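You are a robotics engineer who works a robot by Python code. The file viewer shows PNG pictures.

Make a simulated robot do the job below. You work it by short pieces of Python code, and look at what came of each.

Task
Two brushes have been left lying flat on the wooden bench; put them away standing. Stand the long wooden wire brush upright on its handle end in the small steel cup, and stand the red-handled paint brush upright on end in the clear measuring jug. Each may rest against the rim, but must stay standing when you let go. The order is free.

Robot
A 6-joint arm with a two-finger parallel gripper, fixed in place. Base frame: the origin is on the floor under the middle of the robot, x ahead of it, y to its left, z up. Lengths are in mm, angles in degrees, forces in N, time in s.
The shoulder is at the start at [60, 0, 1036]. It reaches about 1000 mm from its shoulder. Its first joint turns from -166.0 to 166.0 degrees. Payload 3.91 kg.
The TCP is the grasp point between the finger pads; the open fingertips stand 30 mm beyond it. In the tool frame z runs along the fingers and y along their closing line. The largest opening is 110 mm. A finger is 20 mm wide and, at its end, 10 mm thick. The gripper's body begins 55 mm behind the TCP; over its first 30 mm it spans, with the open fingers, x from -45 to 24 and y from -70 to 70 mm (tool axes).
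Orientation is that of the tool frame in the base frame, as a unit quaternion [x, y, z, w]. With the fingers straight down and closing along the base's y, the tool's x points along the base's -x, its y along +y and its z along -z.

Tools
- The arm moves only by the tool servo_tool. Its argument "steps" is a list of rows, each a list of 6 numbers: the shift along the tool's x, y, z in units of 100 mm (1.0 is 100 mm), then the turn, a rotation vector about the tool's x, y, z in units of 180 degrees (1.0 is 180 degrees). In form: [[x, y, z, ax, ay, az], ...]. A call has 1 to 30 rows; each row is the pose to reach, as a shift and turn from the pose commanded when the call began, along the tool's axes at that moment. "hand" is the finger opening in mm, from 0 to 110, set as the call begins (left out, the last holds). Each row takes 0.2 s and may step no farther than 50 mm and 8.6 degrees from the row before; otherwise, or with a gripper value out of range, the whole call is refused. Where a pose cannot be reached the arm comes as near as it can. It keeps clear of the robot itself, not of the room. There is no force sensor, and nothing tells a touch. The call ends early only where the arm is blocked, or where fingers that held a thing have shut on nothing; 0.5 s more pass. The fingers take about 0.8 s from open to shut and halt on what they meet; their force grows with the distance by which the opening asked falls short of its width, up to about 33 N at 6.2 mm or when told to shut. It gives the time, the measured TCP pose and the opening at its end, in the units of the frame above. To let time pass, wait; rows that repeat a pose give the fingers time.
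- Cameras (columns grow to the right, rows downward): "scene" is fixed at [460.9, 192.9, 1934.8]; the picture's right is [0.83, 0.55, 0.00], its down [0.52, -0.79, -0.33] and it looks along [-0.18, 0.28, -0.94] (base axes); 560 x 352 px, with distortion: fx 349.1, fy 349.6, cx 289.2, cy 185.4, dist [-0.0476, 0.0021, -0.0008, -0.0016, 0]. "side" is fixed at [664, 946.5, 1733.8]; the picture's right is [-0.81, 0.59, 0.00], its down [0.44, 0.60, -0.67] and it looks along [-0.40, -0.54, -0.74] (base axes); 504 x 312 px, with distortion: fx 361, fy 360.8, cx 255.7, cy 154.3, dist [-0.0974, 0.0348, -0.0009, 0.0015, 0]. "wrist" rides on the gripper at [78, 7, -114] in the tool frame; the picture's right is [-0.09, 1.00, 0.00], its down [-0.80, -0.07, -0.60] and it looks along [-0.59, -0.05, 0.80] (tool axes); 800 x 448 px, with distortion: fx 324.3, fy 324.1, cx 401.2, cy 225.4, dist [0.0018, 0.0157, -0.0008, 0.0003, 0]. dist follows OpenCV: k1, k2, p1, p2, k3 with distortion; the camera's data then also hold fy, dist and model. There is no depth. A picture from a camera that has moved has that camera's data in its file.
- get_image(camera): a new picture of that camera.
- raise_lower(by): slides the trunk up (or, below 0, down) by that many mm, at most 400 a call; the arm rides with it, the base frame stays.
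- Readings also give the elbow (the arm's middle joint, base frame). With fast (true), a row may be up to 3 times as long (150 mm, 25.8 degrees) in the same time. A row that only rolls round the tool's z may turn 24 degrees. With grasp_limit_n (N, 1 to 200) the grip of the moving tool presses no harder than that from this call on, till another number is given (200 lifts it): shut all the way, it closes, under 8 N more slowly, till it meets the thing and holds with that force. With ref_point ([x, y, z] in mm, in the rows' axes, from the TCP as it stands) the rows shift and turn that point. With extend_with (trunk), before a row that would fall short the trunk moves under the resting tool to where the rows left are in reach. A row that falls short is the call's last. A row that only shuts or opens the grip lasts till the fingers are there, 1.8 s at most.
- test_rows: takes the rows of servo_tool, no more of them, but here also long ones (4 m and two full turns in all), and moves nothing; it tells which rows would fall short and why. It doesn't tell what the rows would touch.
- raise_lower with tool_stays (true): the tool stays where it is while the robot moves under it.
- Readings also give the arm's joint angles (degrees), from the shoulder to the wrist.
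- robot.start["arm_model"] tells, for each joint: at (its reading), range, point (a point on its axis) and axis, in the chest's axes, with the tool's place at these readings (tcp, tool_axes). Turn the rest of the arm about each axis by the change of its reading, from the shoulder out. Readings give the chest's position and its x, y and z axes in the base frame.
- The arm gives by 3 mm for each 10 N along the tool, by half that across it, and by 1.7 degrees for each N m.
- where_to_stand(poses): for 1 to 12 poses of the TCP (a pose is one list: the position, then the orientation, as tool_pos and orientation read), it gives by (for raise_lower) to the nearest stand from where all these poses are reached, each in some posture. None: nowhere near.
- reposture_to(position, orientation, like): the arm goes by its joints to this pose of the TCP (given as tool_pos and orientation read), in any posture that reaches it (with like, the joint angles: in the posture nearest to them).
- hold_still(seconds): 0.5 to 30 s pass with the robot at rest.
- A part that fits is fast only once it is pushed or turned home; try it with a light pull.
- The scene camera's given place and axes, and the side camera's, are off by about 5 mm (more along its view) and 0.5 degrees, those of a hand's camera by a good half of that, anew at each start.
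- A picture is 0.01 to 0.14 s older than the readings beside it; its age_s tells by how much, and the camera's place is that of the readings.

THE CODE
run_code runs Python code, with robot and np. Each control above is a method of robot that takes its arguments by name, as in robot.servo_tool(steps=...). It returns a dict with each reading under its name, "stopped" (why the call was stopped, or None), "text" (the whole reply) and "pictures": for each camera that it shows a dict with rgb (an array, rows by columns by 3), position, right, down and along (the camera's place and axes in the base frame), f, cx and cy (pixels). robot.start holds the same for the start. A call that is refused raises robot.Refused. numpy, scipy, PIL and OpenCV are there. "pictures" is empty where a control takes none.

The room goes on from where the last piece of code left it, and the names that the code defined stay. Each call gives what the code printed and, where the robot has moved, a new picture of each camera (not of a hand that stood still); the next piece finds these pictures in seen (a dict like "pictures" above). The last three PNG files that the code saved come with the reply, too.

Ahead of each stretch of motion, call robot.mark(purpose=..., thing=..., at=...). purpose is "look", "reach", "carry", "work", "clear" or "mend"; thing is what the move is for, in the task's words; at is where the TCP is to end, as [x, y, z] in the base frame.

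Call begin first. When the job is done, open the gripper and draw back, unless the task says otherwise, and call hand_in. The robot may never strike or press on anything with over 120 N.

Request:
begin()

```text
The code runs in /workdir/runs/start0.
clock: 0.0
tool_pos: [45.6, 355.4, 1235.8]
orientation: [0.0, 1.0, -0.001, 0.0]
finger_gap: 109.7
joint angles: [-102.7, 4.9, 0.0, 81.6, 0.0, 93.5, 102.6]
elbow: [64.2, -12.8, 1470.0]
trunk travel left (down, up): [-451.0, 89.0]
chest position: [-0.6, 0.6, 1036.3]
chest axes: [[1.0, 0.0004, 0.0006], [-0.0004, 1.0, -0.0008], [-0.0006, 0.0008, 1.0]]
at 0 s; pictures: scene, wrist, side
```

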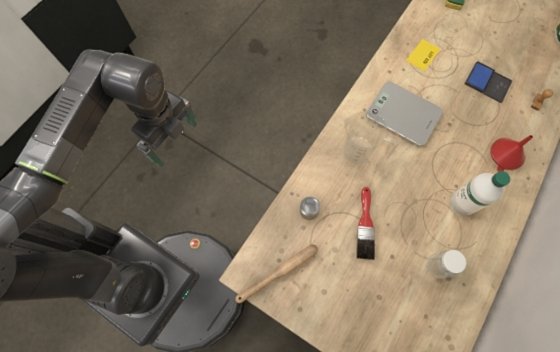

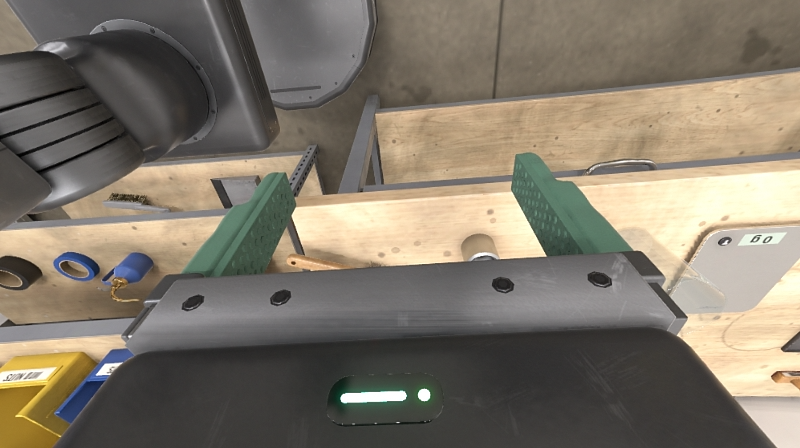

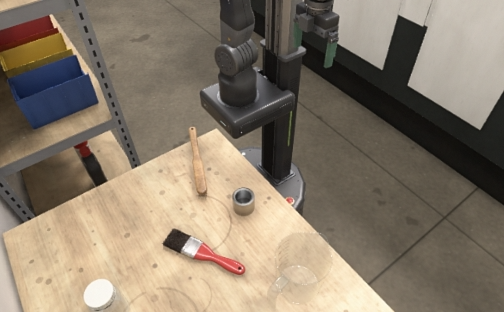

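```python
import cv2, json
from PIL import Image
s=robot.start
print({k:v for k,v in s.items() if k not in('pictures',)})
for k,p in s['pictures'].items():
    print(k,{a:b for a,b in p.items() if a!='rgb'})
def up(rgb,box,sc,name):
    x0,y0,x1,y1=box
    im=cv2.resize(rgb[y0:y1,x0:x1],None,fx=sc,fy=sc,interpolation=cv2.INTER_CUBIC)
    Image.fromarray(im).save(name)
P0=s['pictures']
up(P0['scene']['rgb'],(210,110,430,330),5,'a.png')
up(P0['side']['rgb'],(140,110,360,312),5,'b.png')
up(P0['wrist']['rgb'],(260,140,800,340),2,'c.png')
```

```text
{'stopped': None, 'text': 'clock: 0.0\ntool_pos: [45.6, 355.4, 1235.8]\norientation: [0.0, 1.0, -0.001, 0.0]\nfinger_gap: 109.7\njoint angles: [-102.7, 4.9, 0.0, 81.6, 0.0, 93.5, 102.6]\nelbow: [64.2, -12.8, 1470.0]\ntrunk travel left (down, up): [-451.0, 89.0]\nchest position: [-0.6, 0.6, 1036.3]\nchest axes: [[1.0, 0.0004, 0.0006], [-0.0004, 1.0, -0.0008], [-0.0006, 0.0008, 1.0]]', 'clock': 0.0, 'tool_pos': [45.6, 355.4, 1235.8], 'orientation': [0.0, 1.0, -0.001, 0.0], 'finger_gap': 109.7, 'joint angles': [-102.7, 4.9, 0.0, 81.6, 0.0, 93.5, 102.6], 'elbow': [64.2, -12.8, 1470.0], 'trunk travel left (down, up)': [-451.0, 89.0], 'chest position': [-0.6, 0.6, 1036.3], 'chest axes': [[1.0, 0.0004, 0.0006], [-0.0004, 1.0, -0.0008], [-0.0006, 0.0008, 1.0]], 'arm_model': {'at': [-102.66, 4.91, 0.0, 81.62, -0.01, 93.46, 102.64], 'range': [[-164.0, 164.0], [-84.0, 118.0], [0.0, 0.0], [2.0, 152.0], [-164.0, 164.0], [-115.0, 115.0], [-172.0, 172.0]], 'point': [[60.5, -0.7, -179.9], [60.6, -0.8, 0.1], [58.3, 9.9, 128.6], [63.7, -13.8, 432.8], [37.8, 101.4, 389.9], [47.8, 354.0, 405.0], [47.8, 354.1, 335.0]], 'axis': [[-0.0006, 0.0008, -1.0], [-0.9757, -0.2191, 0.0004], [0.0, 0.0, 0.0], [-0.9757, -0.2191, 0.0004], [-0.2187, 0.9739, 0.0614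], [-0.9757, -0.2191, 0.0003], [-0.0005, 0.0009, -1.0]], 'slides': [False, False, False, False, False, False, False], 'tcp': [47.7, 354.2, 200.0], 'tool_axes': [[-1.0, -0.0003, 0.0005], [-0.0003, 1.0, 0.0009], [-0.0005, 0.0009, -1.0]]}}
scene {'position': array([ 460.9,  192.9, 1934.8]), 'right': array([0.8343, 0.5513, 0.    ]), 'down': array([ 0.5204, -0.7874, -0.3304]), 'along': array([-0.1821,  0.2756, -0.9439]), 'f': 349.1, 'cx': 289.2, 'cy': 185.4, 'fy': 349.6, 'dist': array([-0.0476,  0.0021, -0.0008, -0.0016,  0.    ]), 'model': 'radial', 'age_s': 0.112}
wrist {'position': array([ -32.1,  363.9, 1348.7]), 'right': array([8.720e-02, 9.962e-01, 7.000e-04]), 'down': array([ 0.7999, -0.0704,  0.5959]), 'along': array([ 0.5937, -0.0514, -0.8031]), 'f': 324.3, 'cx': 401.2, 'cy': 225.4, 'fy': 324.1, 'dist': array([ 0.0018,  0.0157, -0.0008,  0.0003,  0.    ]), 'model': 'radial', 'age_s': 0.121}
side {'position': array([ 664. ,  946.5, 1733.8]), 'right': array([-0.8054,  0.5927,  0.    ]), 'down': array([ 0.4384,  0.5957, -0.6731]), 'along': array([-0.3989, -0.5421, -0.7396]), 'f': 361.0, 'cx': 255.7, 'cy': 154.3, 'fy': 360.8, 'dist': array([-0.0974,  0.0348, -0.0009,  0.0015,  0.    ]), 'model': 'radial', 'age_s': 0.122}
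at 0 s; pictures: a.png, b.png, c.png
```

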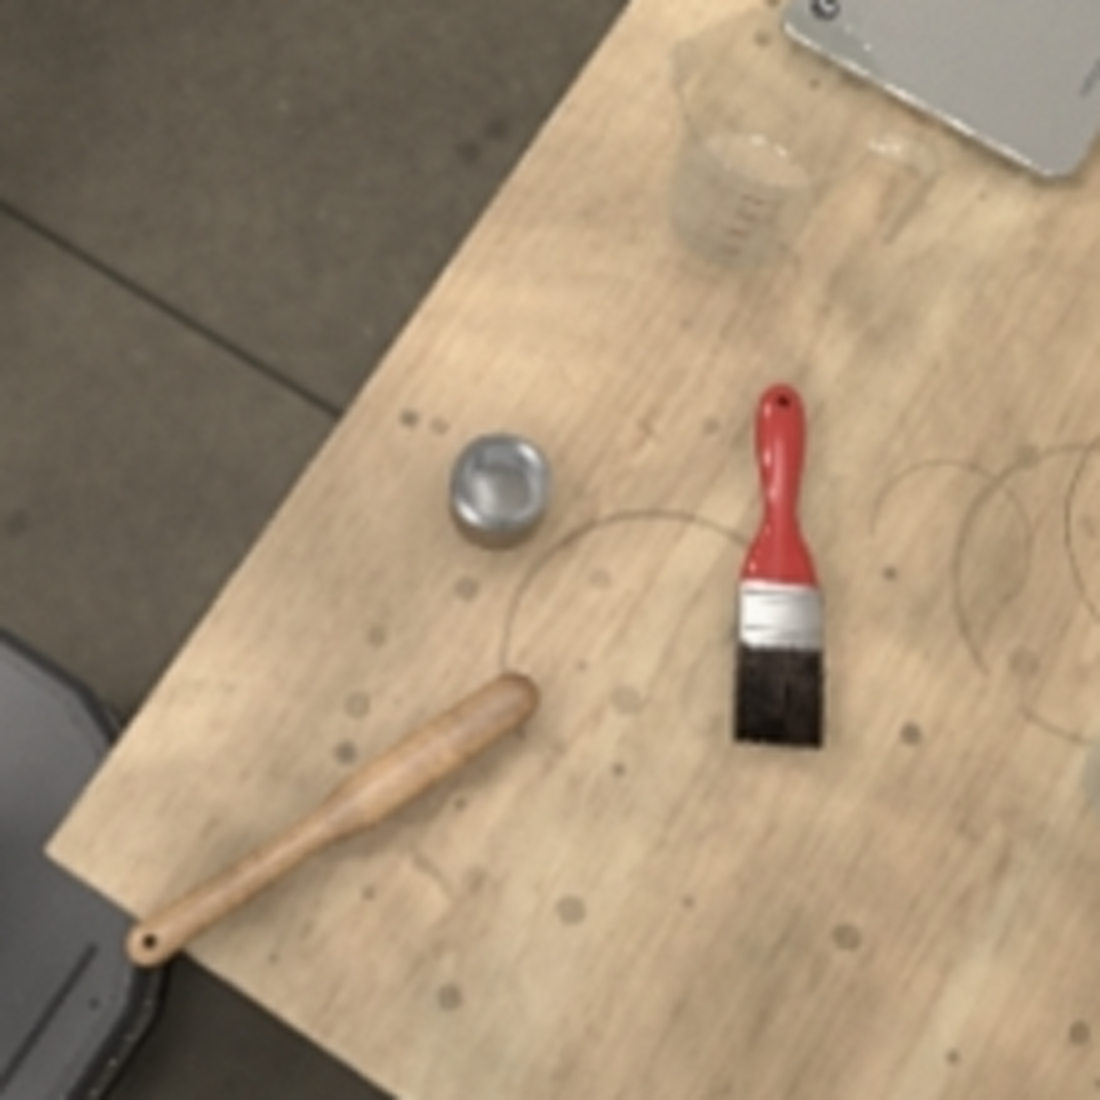

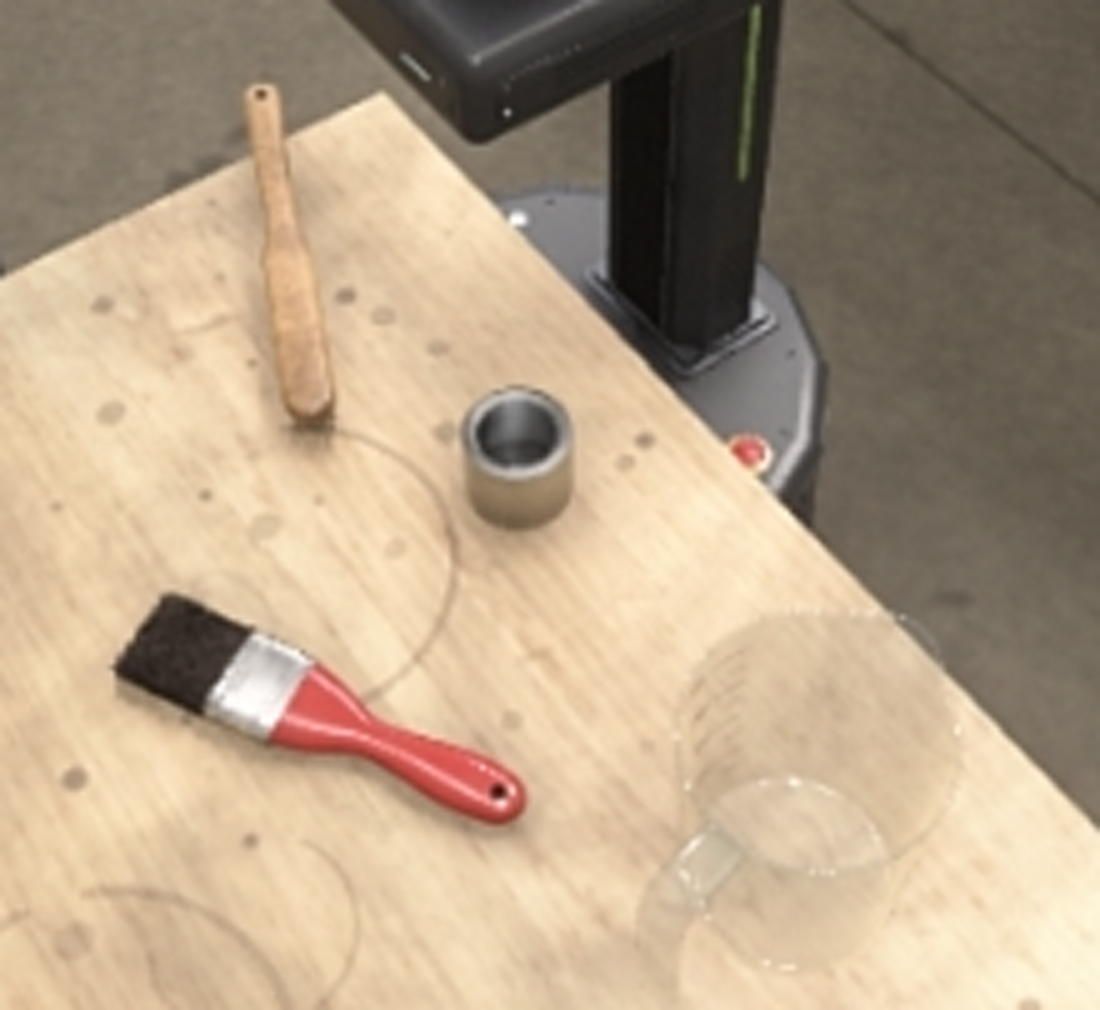

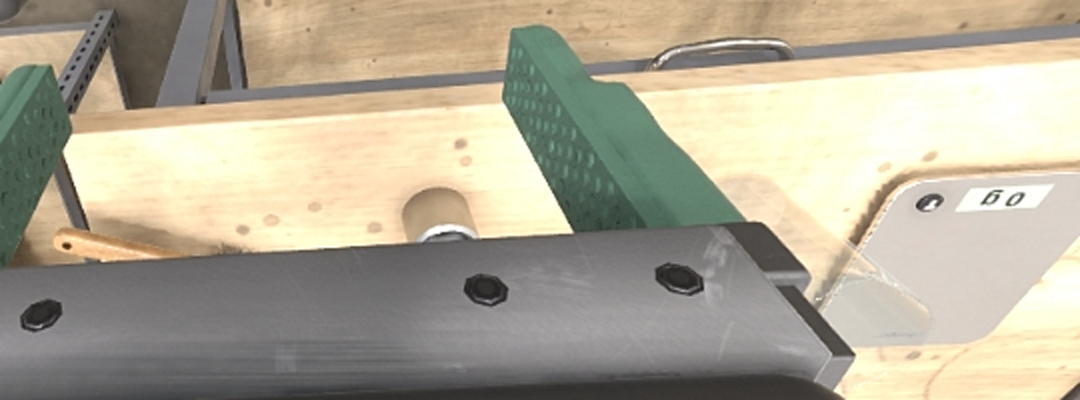

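```python
from scipy.spatial.transform import Rotation as R, Slerp
from scipy.optimize import least_squares
np.set_printoptions(precision=1,suppress=True,linewidth=160)
def K(p): return np.array([[p['f'],0,p['cx']],[0,p.get('fy',p['f']),p['cy']],[0,0,1.]])
def M(p): return np.array([p['right'],p['down'],p['along']],float)
def ray(p,uv):
    n=cv2.undistortPoints(np.array([[uv]],float),K(p),np.array(p['dist'],float))[0,0]
    d=M(p).T@np.array([n[0],n[1],1]); return np.array(p['position'],float),d/np.linalg.norm(d)
def proj(p,X):
    X=np.atleast_2d(X).astype(float)
    c=(X-p['position'])@M(p).T
    return cv2.projectPoints(c,np.zeros(3),np.zeros(3),K(p),np.array(p['dist'],float))[0][:,0]
def onz(p,uv,z):
    o,d=ray(p,uv); return o+d*(z-o[2])/d[2]
def tri(*obs):
    A=np.zeros((3,3));b=np.zeros(3);rs=[]
    for p,uv in obs:
        o,d=ray(p,uv);Q=np.eye(3)-np.outer(d,d);A+=Q;b+=Q@o;rs.append((o,Q))
    X=np.linalg.solve(A,b); return X,np.array([np.linalg.norm(Q@(X-o)) for o,Q in rs])
def z2(box,sc): return lambda x,y:(box[0]+(x+.5)/sc-.5,box[1]+(y+.5)/sc-.5)
a=z2((210,110),5);b=z2((140,110),5);c=z2((260,140),2)
S,D,W=P0['scene'],P0['side'],P0['wrist']
F={'corner':[(S,a(46,851)),(D,b(383,91)),(W,c(60,133))],
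'wire hole':[(S,a(149,942)),(D,b(262,94)),(W,c(66,244))],
'wire tip':[(S,a(535,690)),(D,b(312,416))],
'paint hole':[(S,a(783,401)),(D,b(499,792))],
'spot1':[(S,a(409,417)),(D,b(645,440)),(W,c(461,144))],
'spot2':[(S,a(439,425)),(D,b(626,462)),(W,c(466,160))],
'spot3':[(S,a(346,751)),(D,b(345,296)),(W,c(243,230))],
'spot4':[(S,a(357,705)),(D,b(384,316)),(W,c(271,220))],
'spot5':[(S,a(377,634)),(D,b(438,348)),(W,c(315,207))],
'spot6':[(S,a(571,909)),(D,b(111,412))],
'spot7':[(S,a(911,734)),(D,b(75,778))],
'spot8':[(S,a(889,573)),(D,b(251,840))],
'spot9':[(S,a(450,996)),(D,b(103,304))],
'cup top':[(S,a(500,482)),(D,b(517,433))],
'br c1':[(S,a(735,745)),(D,b(167,592))],
'br c2':[(S,a(823,747)),(D,b(113,668))],
'fer1':[(S,a(742,581)),(D,b(316,661))],
'fer2':[(S,a(820,586)),(D,b(270,738))],
}
for k,v in F.items():
    print(k,*tri(*v[:2]), tri(*v) if len(v)>2 else '')
```

```text
corner [244.3 143.1 882.5] [3.1 3.1] (array([247.9, 147.7, 889.6]), array([5.3, 4.2, 4. ]))
wire hole [330.  137.4 924.1] [3.1 3.1] (array([333.3, 141.7, 932.8]), array([4.8, 5.1, 3.5]))
wire tip [433.9 375.1 916.6] [3.2 3.2] 
paint hole [470.5 615.4 901.7] [0.4 0.4] 
spot1 [277.5 482.1 886. ] [0.9 0.9] (array([281.9, 484.2, 897. ]), array([5.6, 3.8, 4.2]))
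spot2 [296.  488.1 886.6] [1.2 1.2] (array([299.8, 489.9, 896.5]), array([5.1, 3.5, 3.8]))
spot3 [360.4 287.6 886. ] [1.4 1.4] (array([363.4, 290.8, 895.3]), array([4.5, 3.9, 3.6]))
spot4 [349.8 314.2 884.7] [2.2 2.2] (array([353.3, 317.6, 895.1]), array([5.2, 4.6, 4. ]))
spot5 [336.9 356.  886.8] [1.4 1.4] (array([340.3, 358.8, 896.6]), array([4.9, 3.9, 3.8]))
spot6 [518.8 284.  888.7] [2.2 2.2] 
spot7 [637.  480.1 889.8] [1.3 1.3] 
spot8 [580.1 559.7 888.5] [0.5 0.5] 
spot9 [486.  205.8 887.7] [2.7 2.7] 
cup top [353.4 464.5 935.6] [1.2 1.2] 
br c1 [550.2 415.7 896.7] [2.4 2.4] 
br c2 [594.4 442.1 900.6] [1.9 1.9] 
fer1 [505.9 501.4 902.4] [0.5 0.5] 
fer2 [547.  524.8 902.1] [0.6 0.6]
at 0 s; pictures: none, as the robot has not moved
```

```python
def circ(c,r,n=90):
    t=np.linspace(0,2*np.pi,n); return np.c_[c[0]+r*np.cos(t),c[1]+r*np.sin(t),np.full(n,c[2])]
def view(p,box,sc,name,curves=(),pts=(),gain=1.0,grid=0):
    x0,y0,x1,y1=box
    im=cv2.resize(p['rgb'][y0:y1,x0:x1],None,fx=sc,fy=sc,interpolation=cv2.INTER_CUBIC)
    if gain!=1:
        m=np.median(im.reshape(-1,3),axis=0); im=np.clip((im-m)*gain+150,0,255).astype(np.uint8)
    im=np.ascontiguousarray(im)
    for C in curves:
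        q=(proj(p,C)-[x0,y0]+.5)*sc-.5
        for u in q:
            if np.all(np.abs(u)<1e4): cv2.circle(im,(int(round(u[0])),int(round(u[1]))),1,(0,0,255),-1)
    for X in pts:
        u=((proj(p,X)-[x0,y0]+.5)*sc-.5)[0]
        if np.all(np.abs(u)<1e4): cv2.drawMarker(im,(int(round(u[0])),int(round(u[1]))),(0,255,0),cv2.MARKER_CROSS,12,1)
    Image.fromarray(im).save(name)
view(S,(330,100,410,180),12,'a.png',gain=3)
view(D,(260,222,345,312),11,'b.png',gain=3)
for n,uv in {'jar':(446,266),'bottle':(468,200),'scale':(404,114),'scale c1':(366,114),'scale c2':(422,146)}.items(): print(n,onz(S,uv,890))
```

```text
jar [788.5 543.5 890. ]
bottle [759.8 769.7 890. ]
scale [446.1 933.  890. ]
scale c1 [336.5 859.6 890. ]
scale c2 [552.1 857.7 890. ]
at 0 s; pictures: a.png, b.png
```

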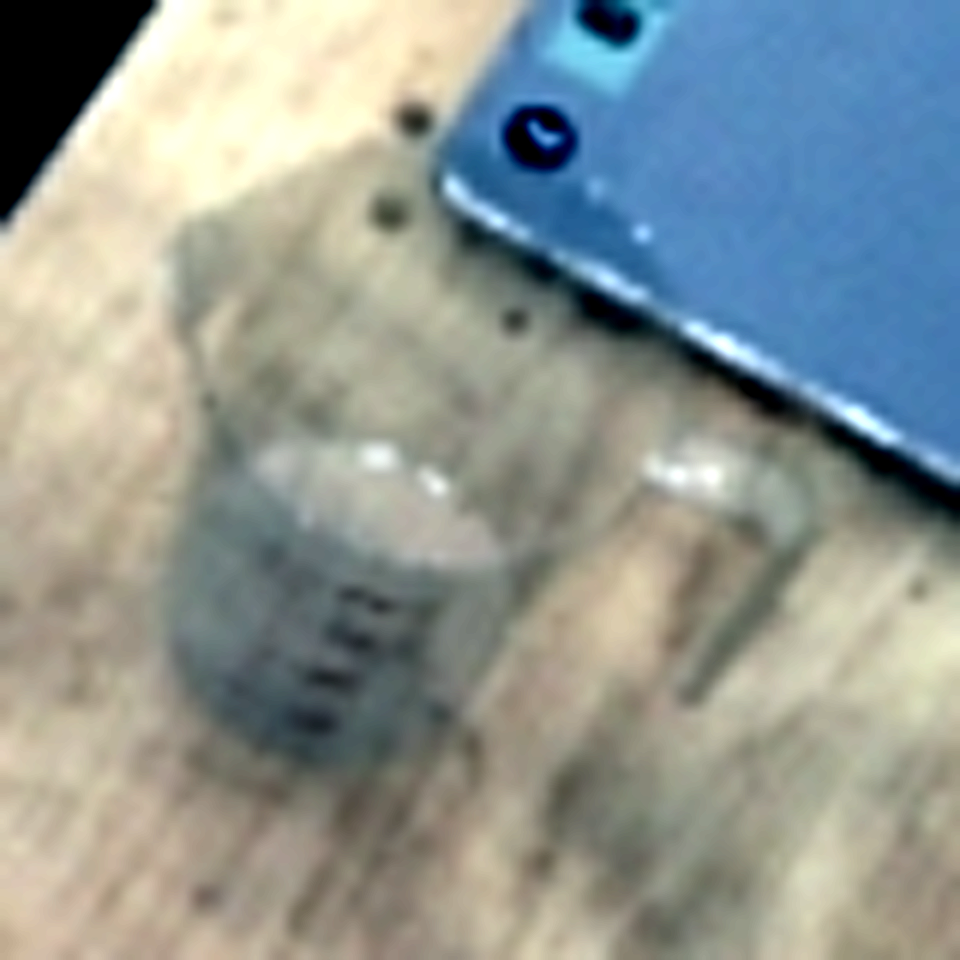

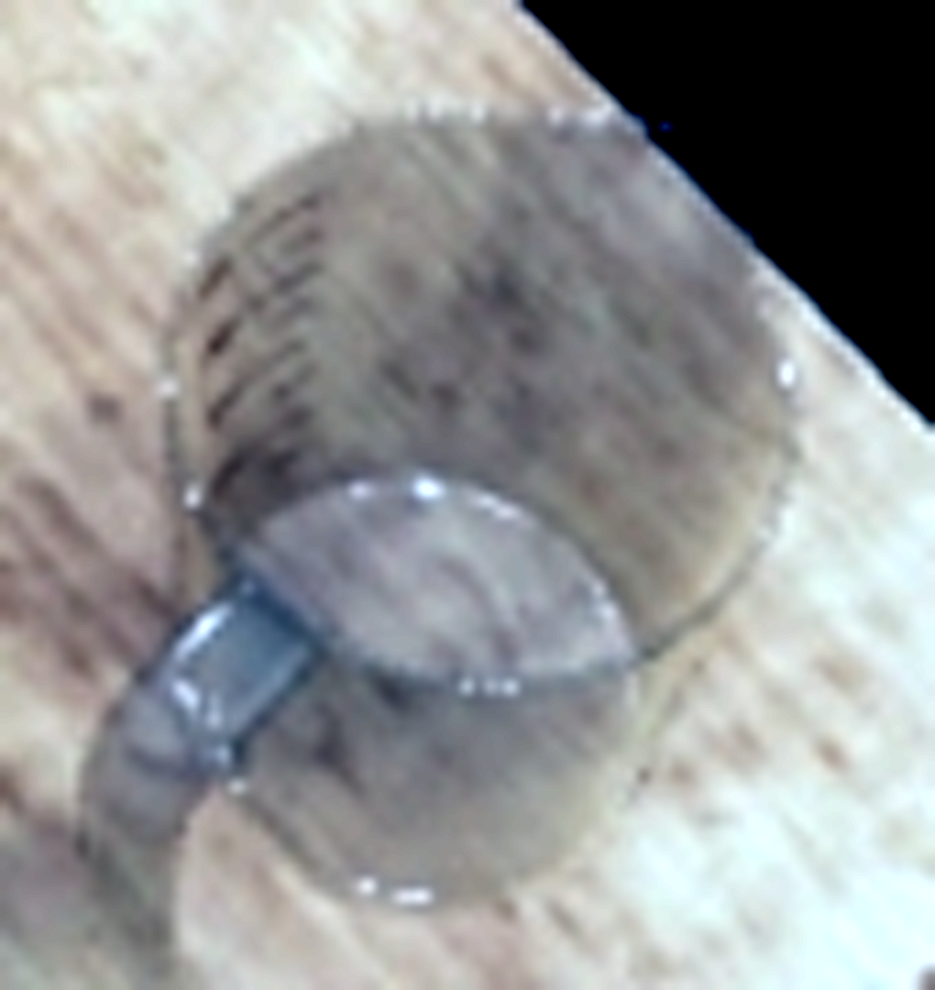

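```python
a2=z2((330,100),12);b2=z2((260,222),11)
jrim=[('S',a2(*q)) for q in [(215,400),(300,520),(400,562),(500,565),(600,510)]]+[('D',b2(*q)) for q in [(350,125),(240,205),(168,385),(193,497),(330,640),(490,686),(640,660),(770,535),(797,440)]]
jbase=[('S',a2(*q)) for q in [(165,600),(210,715),(330,775),(450,715),(510,600),(378,450),(280,445)]]+[('D',b2(*q)) for q in [(428,480),(560,540),(636,660),(600,810),(410,908),(237,790),(280,510)]]
cams={'S':S,'D':D,'W':W}
def rr(obs,c,z,r): return [np.linalg.norm(onz(cams[k],uv,z)[:2]-c)-r for k,uv in obs]
f=lambda x: rr(jrim,x[:2],x[2],x[3])+rr(jbase,x[:2],x[4],x[5])
r=least_squares(f,[385,690,1010,55,890,42]);print(r.x,r.fun);J=r.x
cs=[circ([*J[:2],J[2]],J[3]),circ([*J[:2],J[4]],J[5])]
view(D,(260,222,345,312),8,'a.png',cs,gain=2)
view(S,(295,192,325,224),24,'b.png')
view(D,(228,183,260,219),24,'c.png')
```

```text
[ 377.7  726.7 1033.9   59.7  888.5   48.5] [-1.5  0.6  0.2 -0.1 -3.4  0.8 -0.6  0.6  1.2  0.9  0.5  0.7  0.1  0.1 -2.3  1.   3.5 -3.1  0.7  0.3  0.5  0.  -0.3  0.6 -1.4  1.2 -1.8  1.1]
at 0 s; pictures: a.png, b.png, c.png
```

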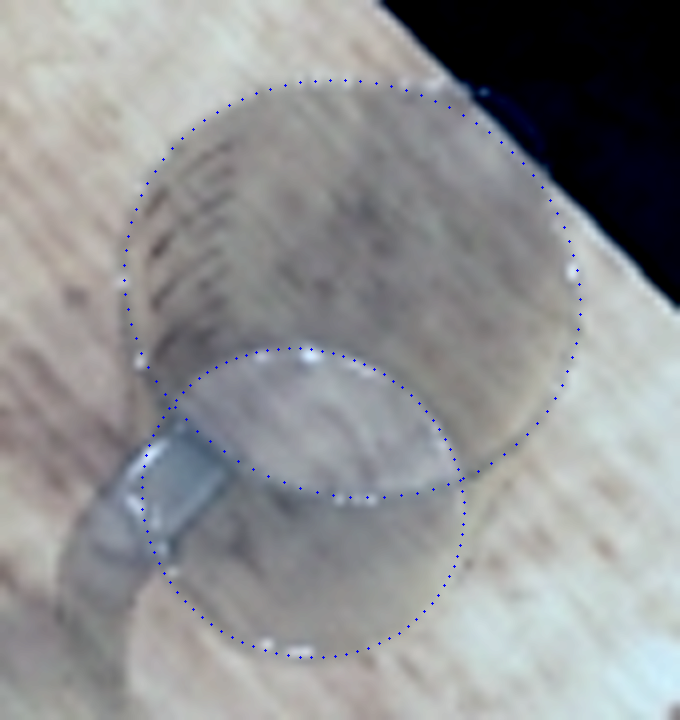

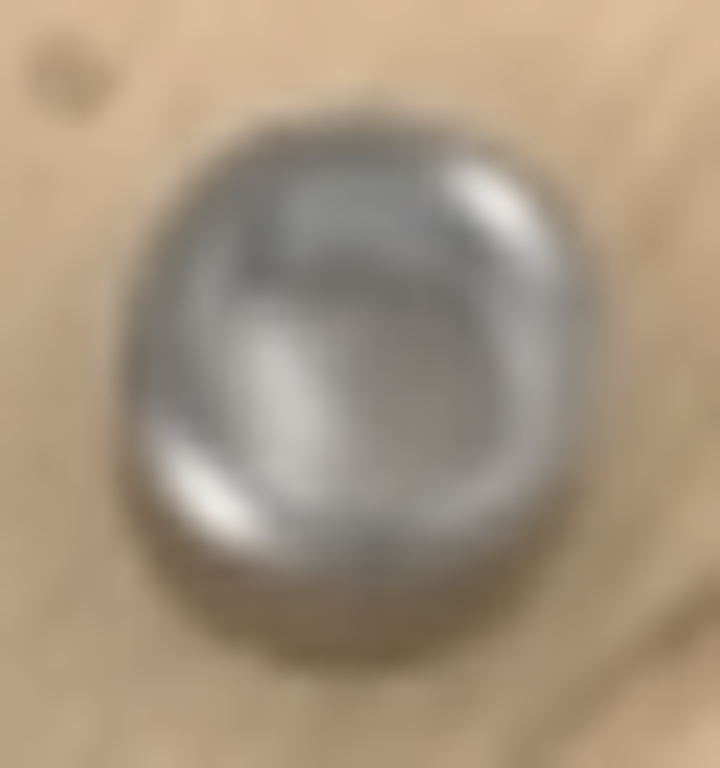

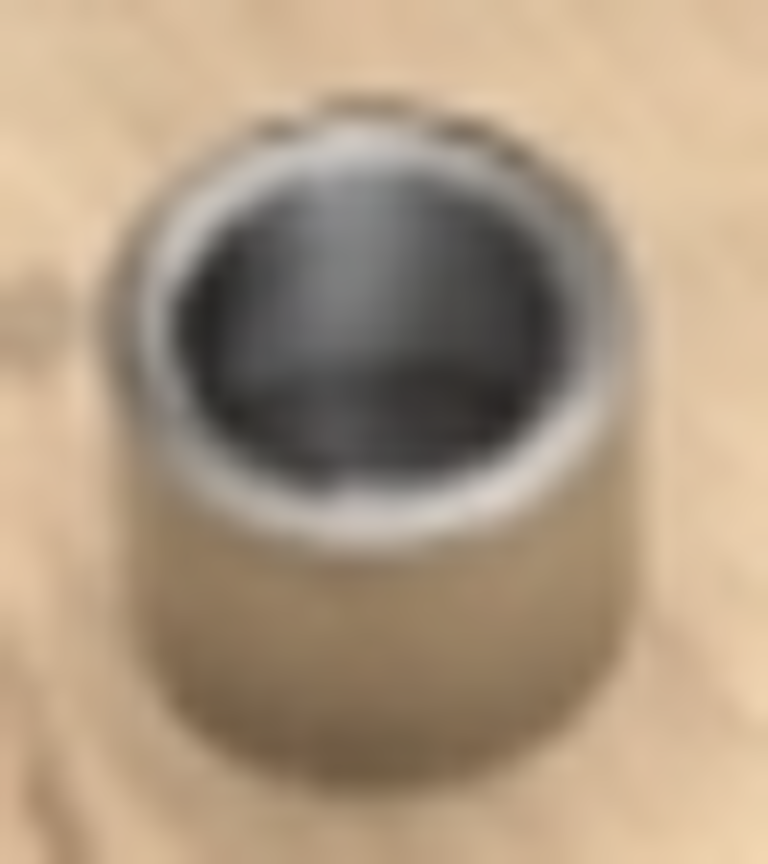

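```python
AM=s['arm_model'];Z=np.array([0,0,1.])
last=s
def fk(q,chest=None):
    chest=np.array(last['chest position']) if chest is None else chest
    Rm=np.eye(3);t=np.zeros(3);pts=[]
    for i in range(7):
        ax=np.array(AM['axis'][i]);p=np.array(AM['point'][i])
        pts.append(Rm@p+t+chest)
        if np.linalg.norm(ax)<.5: continue
        Ri=R.from_rotvec(ax/np.linalg.norm(ax)*np.radians(q[i]-AM['at'][i])).as_matrix()
        t=t+Rm@(p-Ri@p);Rm=Rm@Ri
    return Rm@np.array(AM['tcp'])+t+chest,R.from_matrix(Rm@np.array(AM['tool_axes']).T),pts
def ik(p,Rt,q0):
    def f(x):
        P,Q,_=fk(np.insert(x,2,0));return np.r_[P-p,200*(Q.inv()*Rt).as_rotvec()]
    r=least_squares(f,np.delete(q0,2));return np.insert(r.x,2,0),np.abs(r.fun).max()
def hd(az): return np.array([np.cos(np.radians(az)),np.sin(np.radians(az)),0])
def ori(xaz,tilt):
    # tool x toward azimuth xaz; fingers tilted from straight down toward xaz by tilt
    h=hd(xaz);t=np.radians(tilt);z=h*np.sin(t)-Z*np.cos(t);x=h*np.cos(t)+Z*np.sin(t)
    return R.from_matrix(np.c_[x,np.cross(z,x),z])
cmd=[np.array(s['tool_pos'],float),R.from_quat(s['orientation'])]
def sample(path,v=42,w=7.5,ramp=3,nmin=3):
    T=np.linspace(0,1,401);PP=[path(t) for t in T]
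    d=[max(np.linalg.norm(PP[i+1][0]-PP[i][0])/v,np.degrees((PP[i][1].inv()*PP[i+1][1]).magnitude())/w) for i in range(400)]
    L=np.r_[0,np.cumsum(d)];n=nmin
    while True:
        sp=np.array([min(1,(i+.7)/ramp,(n-i-.5)/ramp) for i in range(n)])
        if sp.sum()>=L[-1]:break
        n+=1
    return [path(np.interp(x,L,T)) for x in np.cumsum(sp)/sp.sum()*L[-1]]
def rows(poses):
    return [[*map(float,cmd[1].inv().apply(p-cmd[0])/100),*map(float,(cmd[1].inv()*q).as_rotvec()/np.pi)] for p,q in poses]
def bez(*C):
    C=[np.array(c,float) for c in C]
    def f(t):
        Q=C
        while len(Q)>1: Q=[(1-t)*Q[i]+t*Q[i+1] for i in range(len(Q)-1)]
        return Q[0]
    return f
def sl(q0,q1): 
    rv=(q0.inv()*q1).as_rotvec();return lambda t:q0*R.from_rotvec(rv*t)
def ss(t,a=0,b=1):
    x=np.clip((t-a)/(b-a),0,1);return x*x*(3-2*x)
def check(poses,q=None,every=3):
    q=np.array(last['joint angles']) if q is None else q
    for i,(p,Q) in enumerate(poses):
        q,e=ik(p,Q,q)
        if i%every==0 or i==len(poses)-1: print(i,p,q,round(e,1))
    return q
def go(poses,**kw):
    global last
    r=robot.servo_tool(steps=rows(poses),**kw);last=r
    if r['stopped'] is None: cmd[0],cmd[1]=poses[-1][0].copy(),poses[-1][1]
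    else: cmd[0],cmd[1]=np.array(r['tool_pos'],float),R.from_quat(r['orientation'])
    print(r['text']);print('err',np.array(r['tool_pos'])-poses[-1][0],np.degrees((poses[-1][1].inv()*R.from_quat(r['orientation'])).as_rotvec()))
    return r
q=np.array(s['joint angles'])
for n,p,Q in [('pre',[565,442,1040],ori(118.7,40)),('grasp',[546,477,922],ori(118.7,40)),('over',[358,715,1220],ori(210,-40)),('in',[390,735,1060],ori(210,-54)),('wgrasp',[405,310,935],ori(246.5,40)),('wover',[342,445,1150],ori(240,-40)),('win',[342,445,1080],ori(240,-40)),('wlean',[380,510,1070],ori(240,-66))]:
    q,e=ik(np.array(p,float),Q,q);print(n,q,round(e,1))
Q1=ori(118.7,40);B=bez(cmd[0],[330,400,1236],[560,440,1180],[565,442,1040]);O=sl(cmd[1],Q1)
pl=sample(lambda t:(B(t),O(ss(t,0,.9))));print(len(pl));check(pl)
print(robot.test_rows(steps=rows(pl))['text'])
```

```text
pre [-34.3  52.3   0.   45.7  40.4  80.3  89.1] 0.0
grasp [-37.5  60.6   0.   49.5  42.7  69.2  83.3] 0.0
over [-79.   53.3   0.   27.1 -30.5  73.3  51. ] 0.0
in [-76.9  58.4   0.   52.8 -59.5  43.3  83.1] 0.0
wgrasp [-53.6  53.1   0.   72.5  -8.3  93.6 -10.4] 0.0
wover [-66.3  15.1   0.   94.2  -7.9  31.1  11.6] 0.0
win [-66.2  20.4   0.  101.3 -12.4  18.9  16.5] 0.0
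wlean [-65.5  30.2   0.   98.2  19.6 -15.1 -16.8] 0.0
18
0 [  55.   356.9 1235.8] [-101.3    5.2    0.    81.4    0.    93.5  101.3] 0.0
3 [ 154.4  372.6 1232.9] [-84.4   8.6   0.   78.1   2.1  92.4  87.9] 0.0
6 [ 274.6  392.1 1221.2] [-65.1  16.7   0.   69.9   9.8  91.2  79.8] 0.0
9 [ 391.   411.5 1196.5] [-49.6  27.9   0.   58.8  21.7  90.9  81.8] 0.0
12 [ 490.6  428.4 1153.5] [-39.3  39.1   0.   49.5  33.5  88.3  89.5] 0.0
15 [ 561.1  441.1 1066.8] [-34.4  50.4   0.   44.9  40.1  82.3  90.9] 0.0
17 [ 565.  442. 1040.] [-34.3  52.3   0.   45.7  40.4  80.3  89.1] 0.0
every row is in reach
at 0 s; pictures: scene, wrist, side
```

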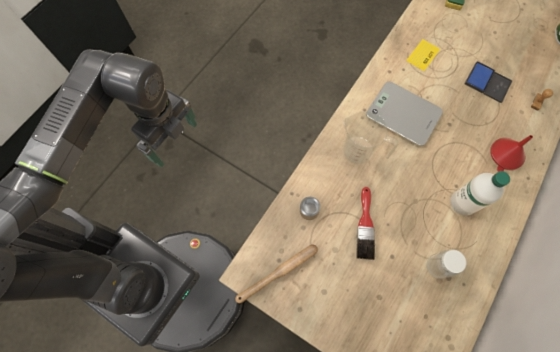

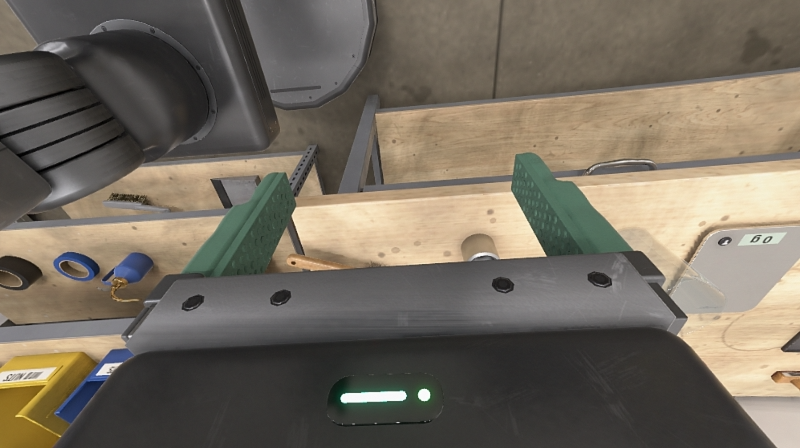

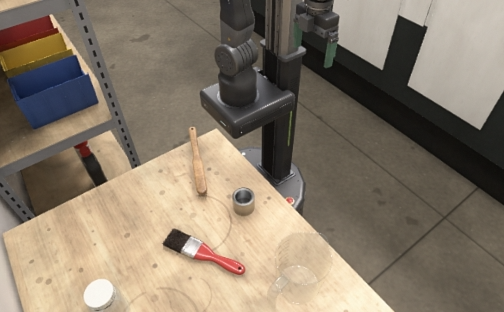

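```python
robot.mark(purpose='reach',thing='red-handled paint brush',at=[565,442,1040])
r=go(pl,hand=76)
P1={k:robot.get_image(camera=k)['pictures'][k] for k in('scene','side','wrist')};T1=last
print({a:b for a,b in P1['wrist'].items() if a!='rgb'})
view(P1['wrist'],(0,0,800,300),2,'a.png',pts=[tri(*v[:2])[0] for v in F.values()])
```

```text
clock: 4.8
tool_pos: [566.7, 441.8, 1041.6]
orientation: [0.48, 0.808, 0.175, -0.294]
finger_gap: 76.0
joint angles: [-34.1, 51.9, 0.0, 46.2, 40.5, 80.1, 89.0]
elbow: [314.6, 172.9, 1341.1]
joints allow a turn about the tool's z of: [80.0, -260.0]
trunk travel left (down, up): [-451.0, 89.0]
chest position: [1.1, 1.2, 1035.9]
chest axes: [[1.0, 0.0, -0.0013], [0.0, 1.0, -0.0013], [0.0013, 0.0013, 1.0]]
err [ 1.7 -0.2  1.6] [-0.1  0.   0.1]
{'position': array([ 577.5,  434.1, 1178.4]), 'right': array([ 0.9,  0.4, -0.1]), 'down': array([ 0.4, -0.9, -0.1]), 'along': array([-0.1,  0. , -1. ]), 'f': 324.3, 'cx': 401.2, 'cy': 225.4, 'fy': 324.1, 'dist': array([ 0.,  0., -0.,  0.,  0.]), 'model': 'radial', 'age_s': 0.118}
at 5 s; pictures: scene, wrist, side, a.png
```

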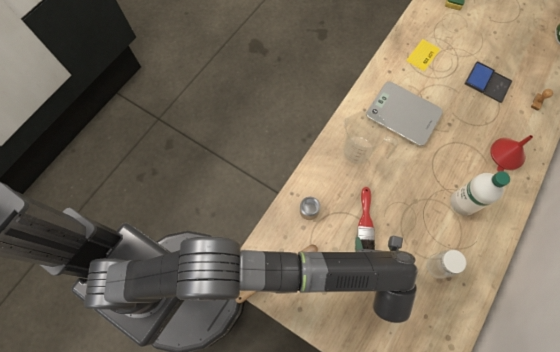

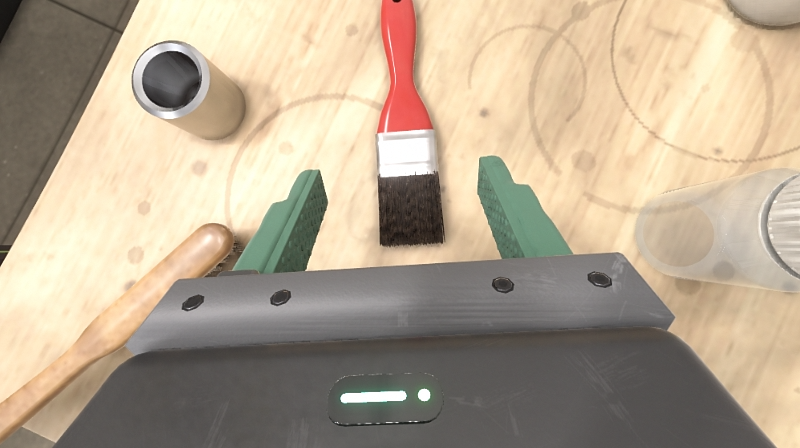

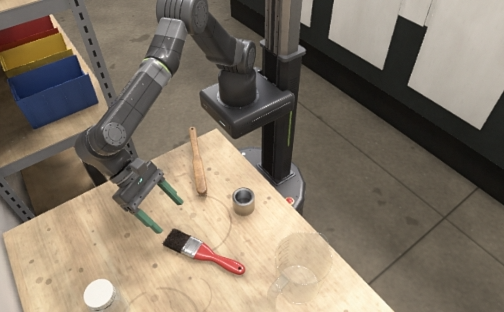

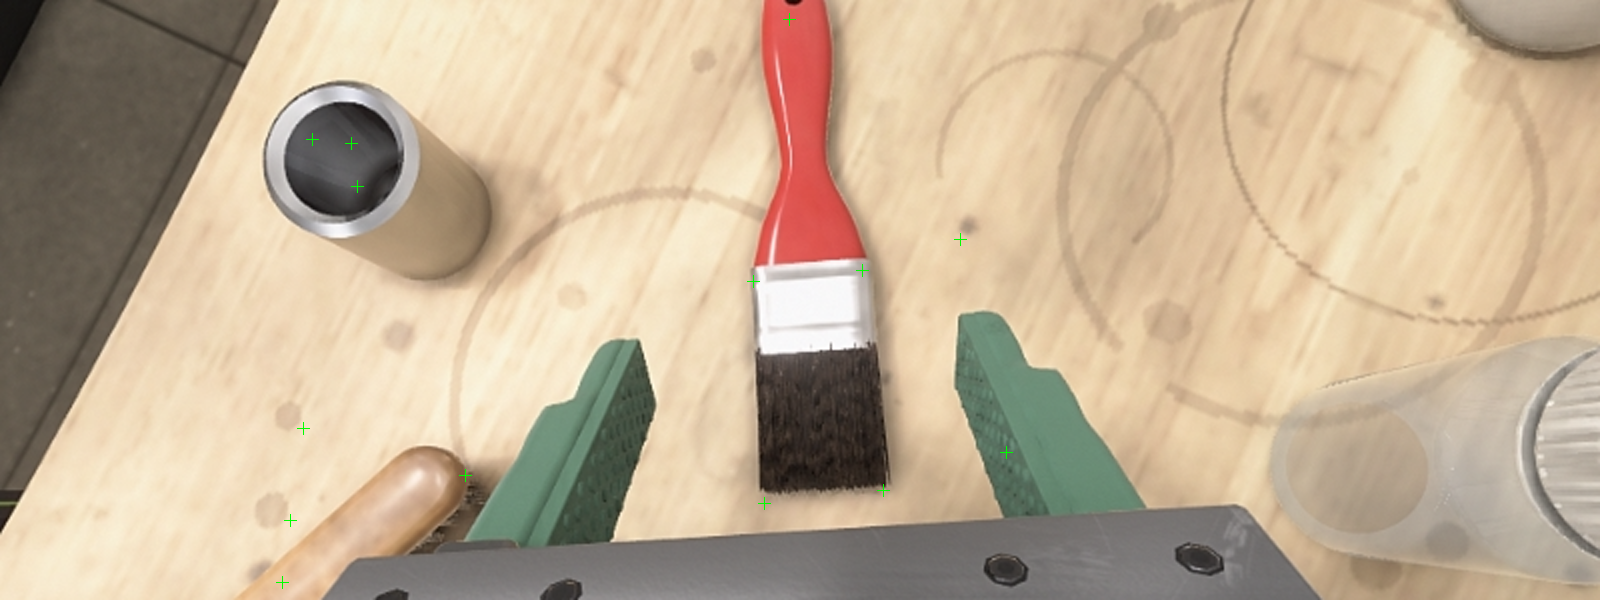

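```python
from scipy import ndimage as ni
def rect(p,c,z,half,res=.5):
    g=np.arange(-half,half+1e-6,res);X,Y=np.meshgrid(c[0]+g,c[1]+g)
    uv=proj(p,np.c_[X.ravel(),Y.ravel(),np.full(X.size,z)]).astype(np.float32)
    return cv2.remap(p['rgb'].astype(np.float32),uv[:,0].reshape(X.shape),uv[:,1].reshape(X.shape),cv2.INTER_CUBIC,borderMode=cv2.BORDER_REPLICATE),X,Y
def blob(p,uv,rad=5,z=892):
    c0=onz(p,uv,z);im,X,Y=rect(p,c0,z,25);g=im.mean(2)
    L=ni.gaussian_laplace(g,rad/1.414/.5*.9);L[(X-c0[0])**2+(Y-c0[1])**2>3.5**2]=-1e9
    i=np.unravel_index(L.argmax(),L.shape);return proj(p,[X[i],Y[i],z])[0]
w1=z2((0,0),2);cams['W1']=P1['wrist']
SP={ # name: radius, observations
's1':(4.5,{'S':a(409,417),'D':b(645,440),'W':c(461,144)}),
's2':(4.5,{'S':a(439,425),'D':b(626,462),'W':c(466,160)}),
's3':(6,{'S':a(346,751),'D':b(345,296),'W':c(243,230)}),
's4':(7,{'S':a(357,705),'D':b(384,316),'W':c(271,220),'W1':w1(272,509)}),
's5':(6,{'S':a(377,634),'D':b(438,348),'W':c(315,207),'W1':w1(288,415)}),
's6':(8,{'S':a(571,909),'D':b(111,412)}),
's7':(6,{'S':a(911,734),'D':b(75,778)}),
's8':(4,{'S':a(889,573),'D':b(251,840),'W1':w1(968,226)}),
's9':(6,{'S':a(450,996),'D':b(103,304)}),
's10':(7,{'S':a(466,588),'W':c(375,227),'W1':w1(398,335)}),
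's11':(6,{'S':a(599,578),'D':b(396,547),'W1':w1(571,295)}),
's12':(5,{'S':a(711,426),'D':b(512,719),'W1':w1(703,60)}),
's13':(4,{'S':a(619,769),'D':b(206,495)}),
's14':(5,{'S':a2(413,118),'W':c(930,157)}),
}
OB={k:{n:blob(cams[n],uv,v[0]) for n,uv in v[1].items()} for k,v in SP.items()}
for k in OB: print(k,{n:np.round(OB[k][n]-SP[k][1][n],1) for n in OB[k]})
FREE={'corner':{'S':a(46,851),'D':b(383,91)},'whole':{'S':a(149,942),'D':b(262,94),'W':c(66,244)},'phole':{'S':a(783,401),'D':b(499,792)}}
view(P1['wrist'],(270,110,530,260),6,'a.png',pts=[np.array(T1['tool_pos'])+R.from_quat(T1['orientation']).apply([x,y,30]) for x in(-10,10) for y in(-38,38,-48,48)])
view(P1['wrist'],(120,30,260,150),8,'b.png')
view(P1['side'],(110,160,210,260),9,'c.png',pts=[np.array(T1['tool_pos'])+R.from_quat(T1['orientation']).apply([x,y,30]) for x in(-10,10) for y in(-38,38,-48,48)])
```

```text
s1 {'S': array([-0. ,  0.4]), 'D': array([-0.3, -0. ]), 'W': array([-0.9, -0.2])}
s2 {'S': array([0.3, 0.4]), 'D': array([ 0.3, -0.2]), 'W': array([-0.2,  1.6])}
s3 {'S': array([-0.2,  0.3]), 'D': array([ 0.3, -0.1]), 'W': array([-0.3, -0.4])}
s4 {'S': array([0.6, 0. ]), 'D': array([-0.4,  0.2]), 'W': array([ 0.5, -0.5]), 'W1': array([ 1.2, -0. ])}
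s5 {'S': array([-0.1,  0.5]), 'D': array([-0.2,  0.1]), 'W': array([-0.8, -0.2]), 'W1': array([-0.3,  1.7])}
s6 {'S': array([0.2, 0.1]), 'D': array([-0.2,  0.3])}
s7 {'S': array([-0.1, -0.2]), 'D': array([-0.,  0.])}
s8 {'S': array([ 0.2, -0. ]), 'D': array([-0.2,  0.1]), 'W1': array([ 0., -0.])}
s9 {'S': array([ 0.3, -0. ]), 'D': array([-0. ,  0.3])}
s10 {'S': array([0.3, 0.2]), 'W': array([-0.3,  0.4]), 'W1': array([1.7, 0.2])}
s11 {'S': array([0.4, 0.1]), 'D': array([0.1, 0.1]), 'W1': array([ 1.9, -0.3])}
s12 {'S': array([-0.1, -0. ]), 'D': array([-0.1,  0.3]), 'W1': array([ 0., -0.])}
s13 {'S': array([-0.1, -0.1]), 'D': array([-0.2,  0.1])}
s14 {'S': array([0.1, 0.2]), 'W': array([-0.4,  0. ])}
at 5 s; pictures: a.png, b.png, c.png
```

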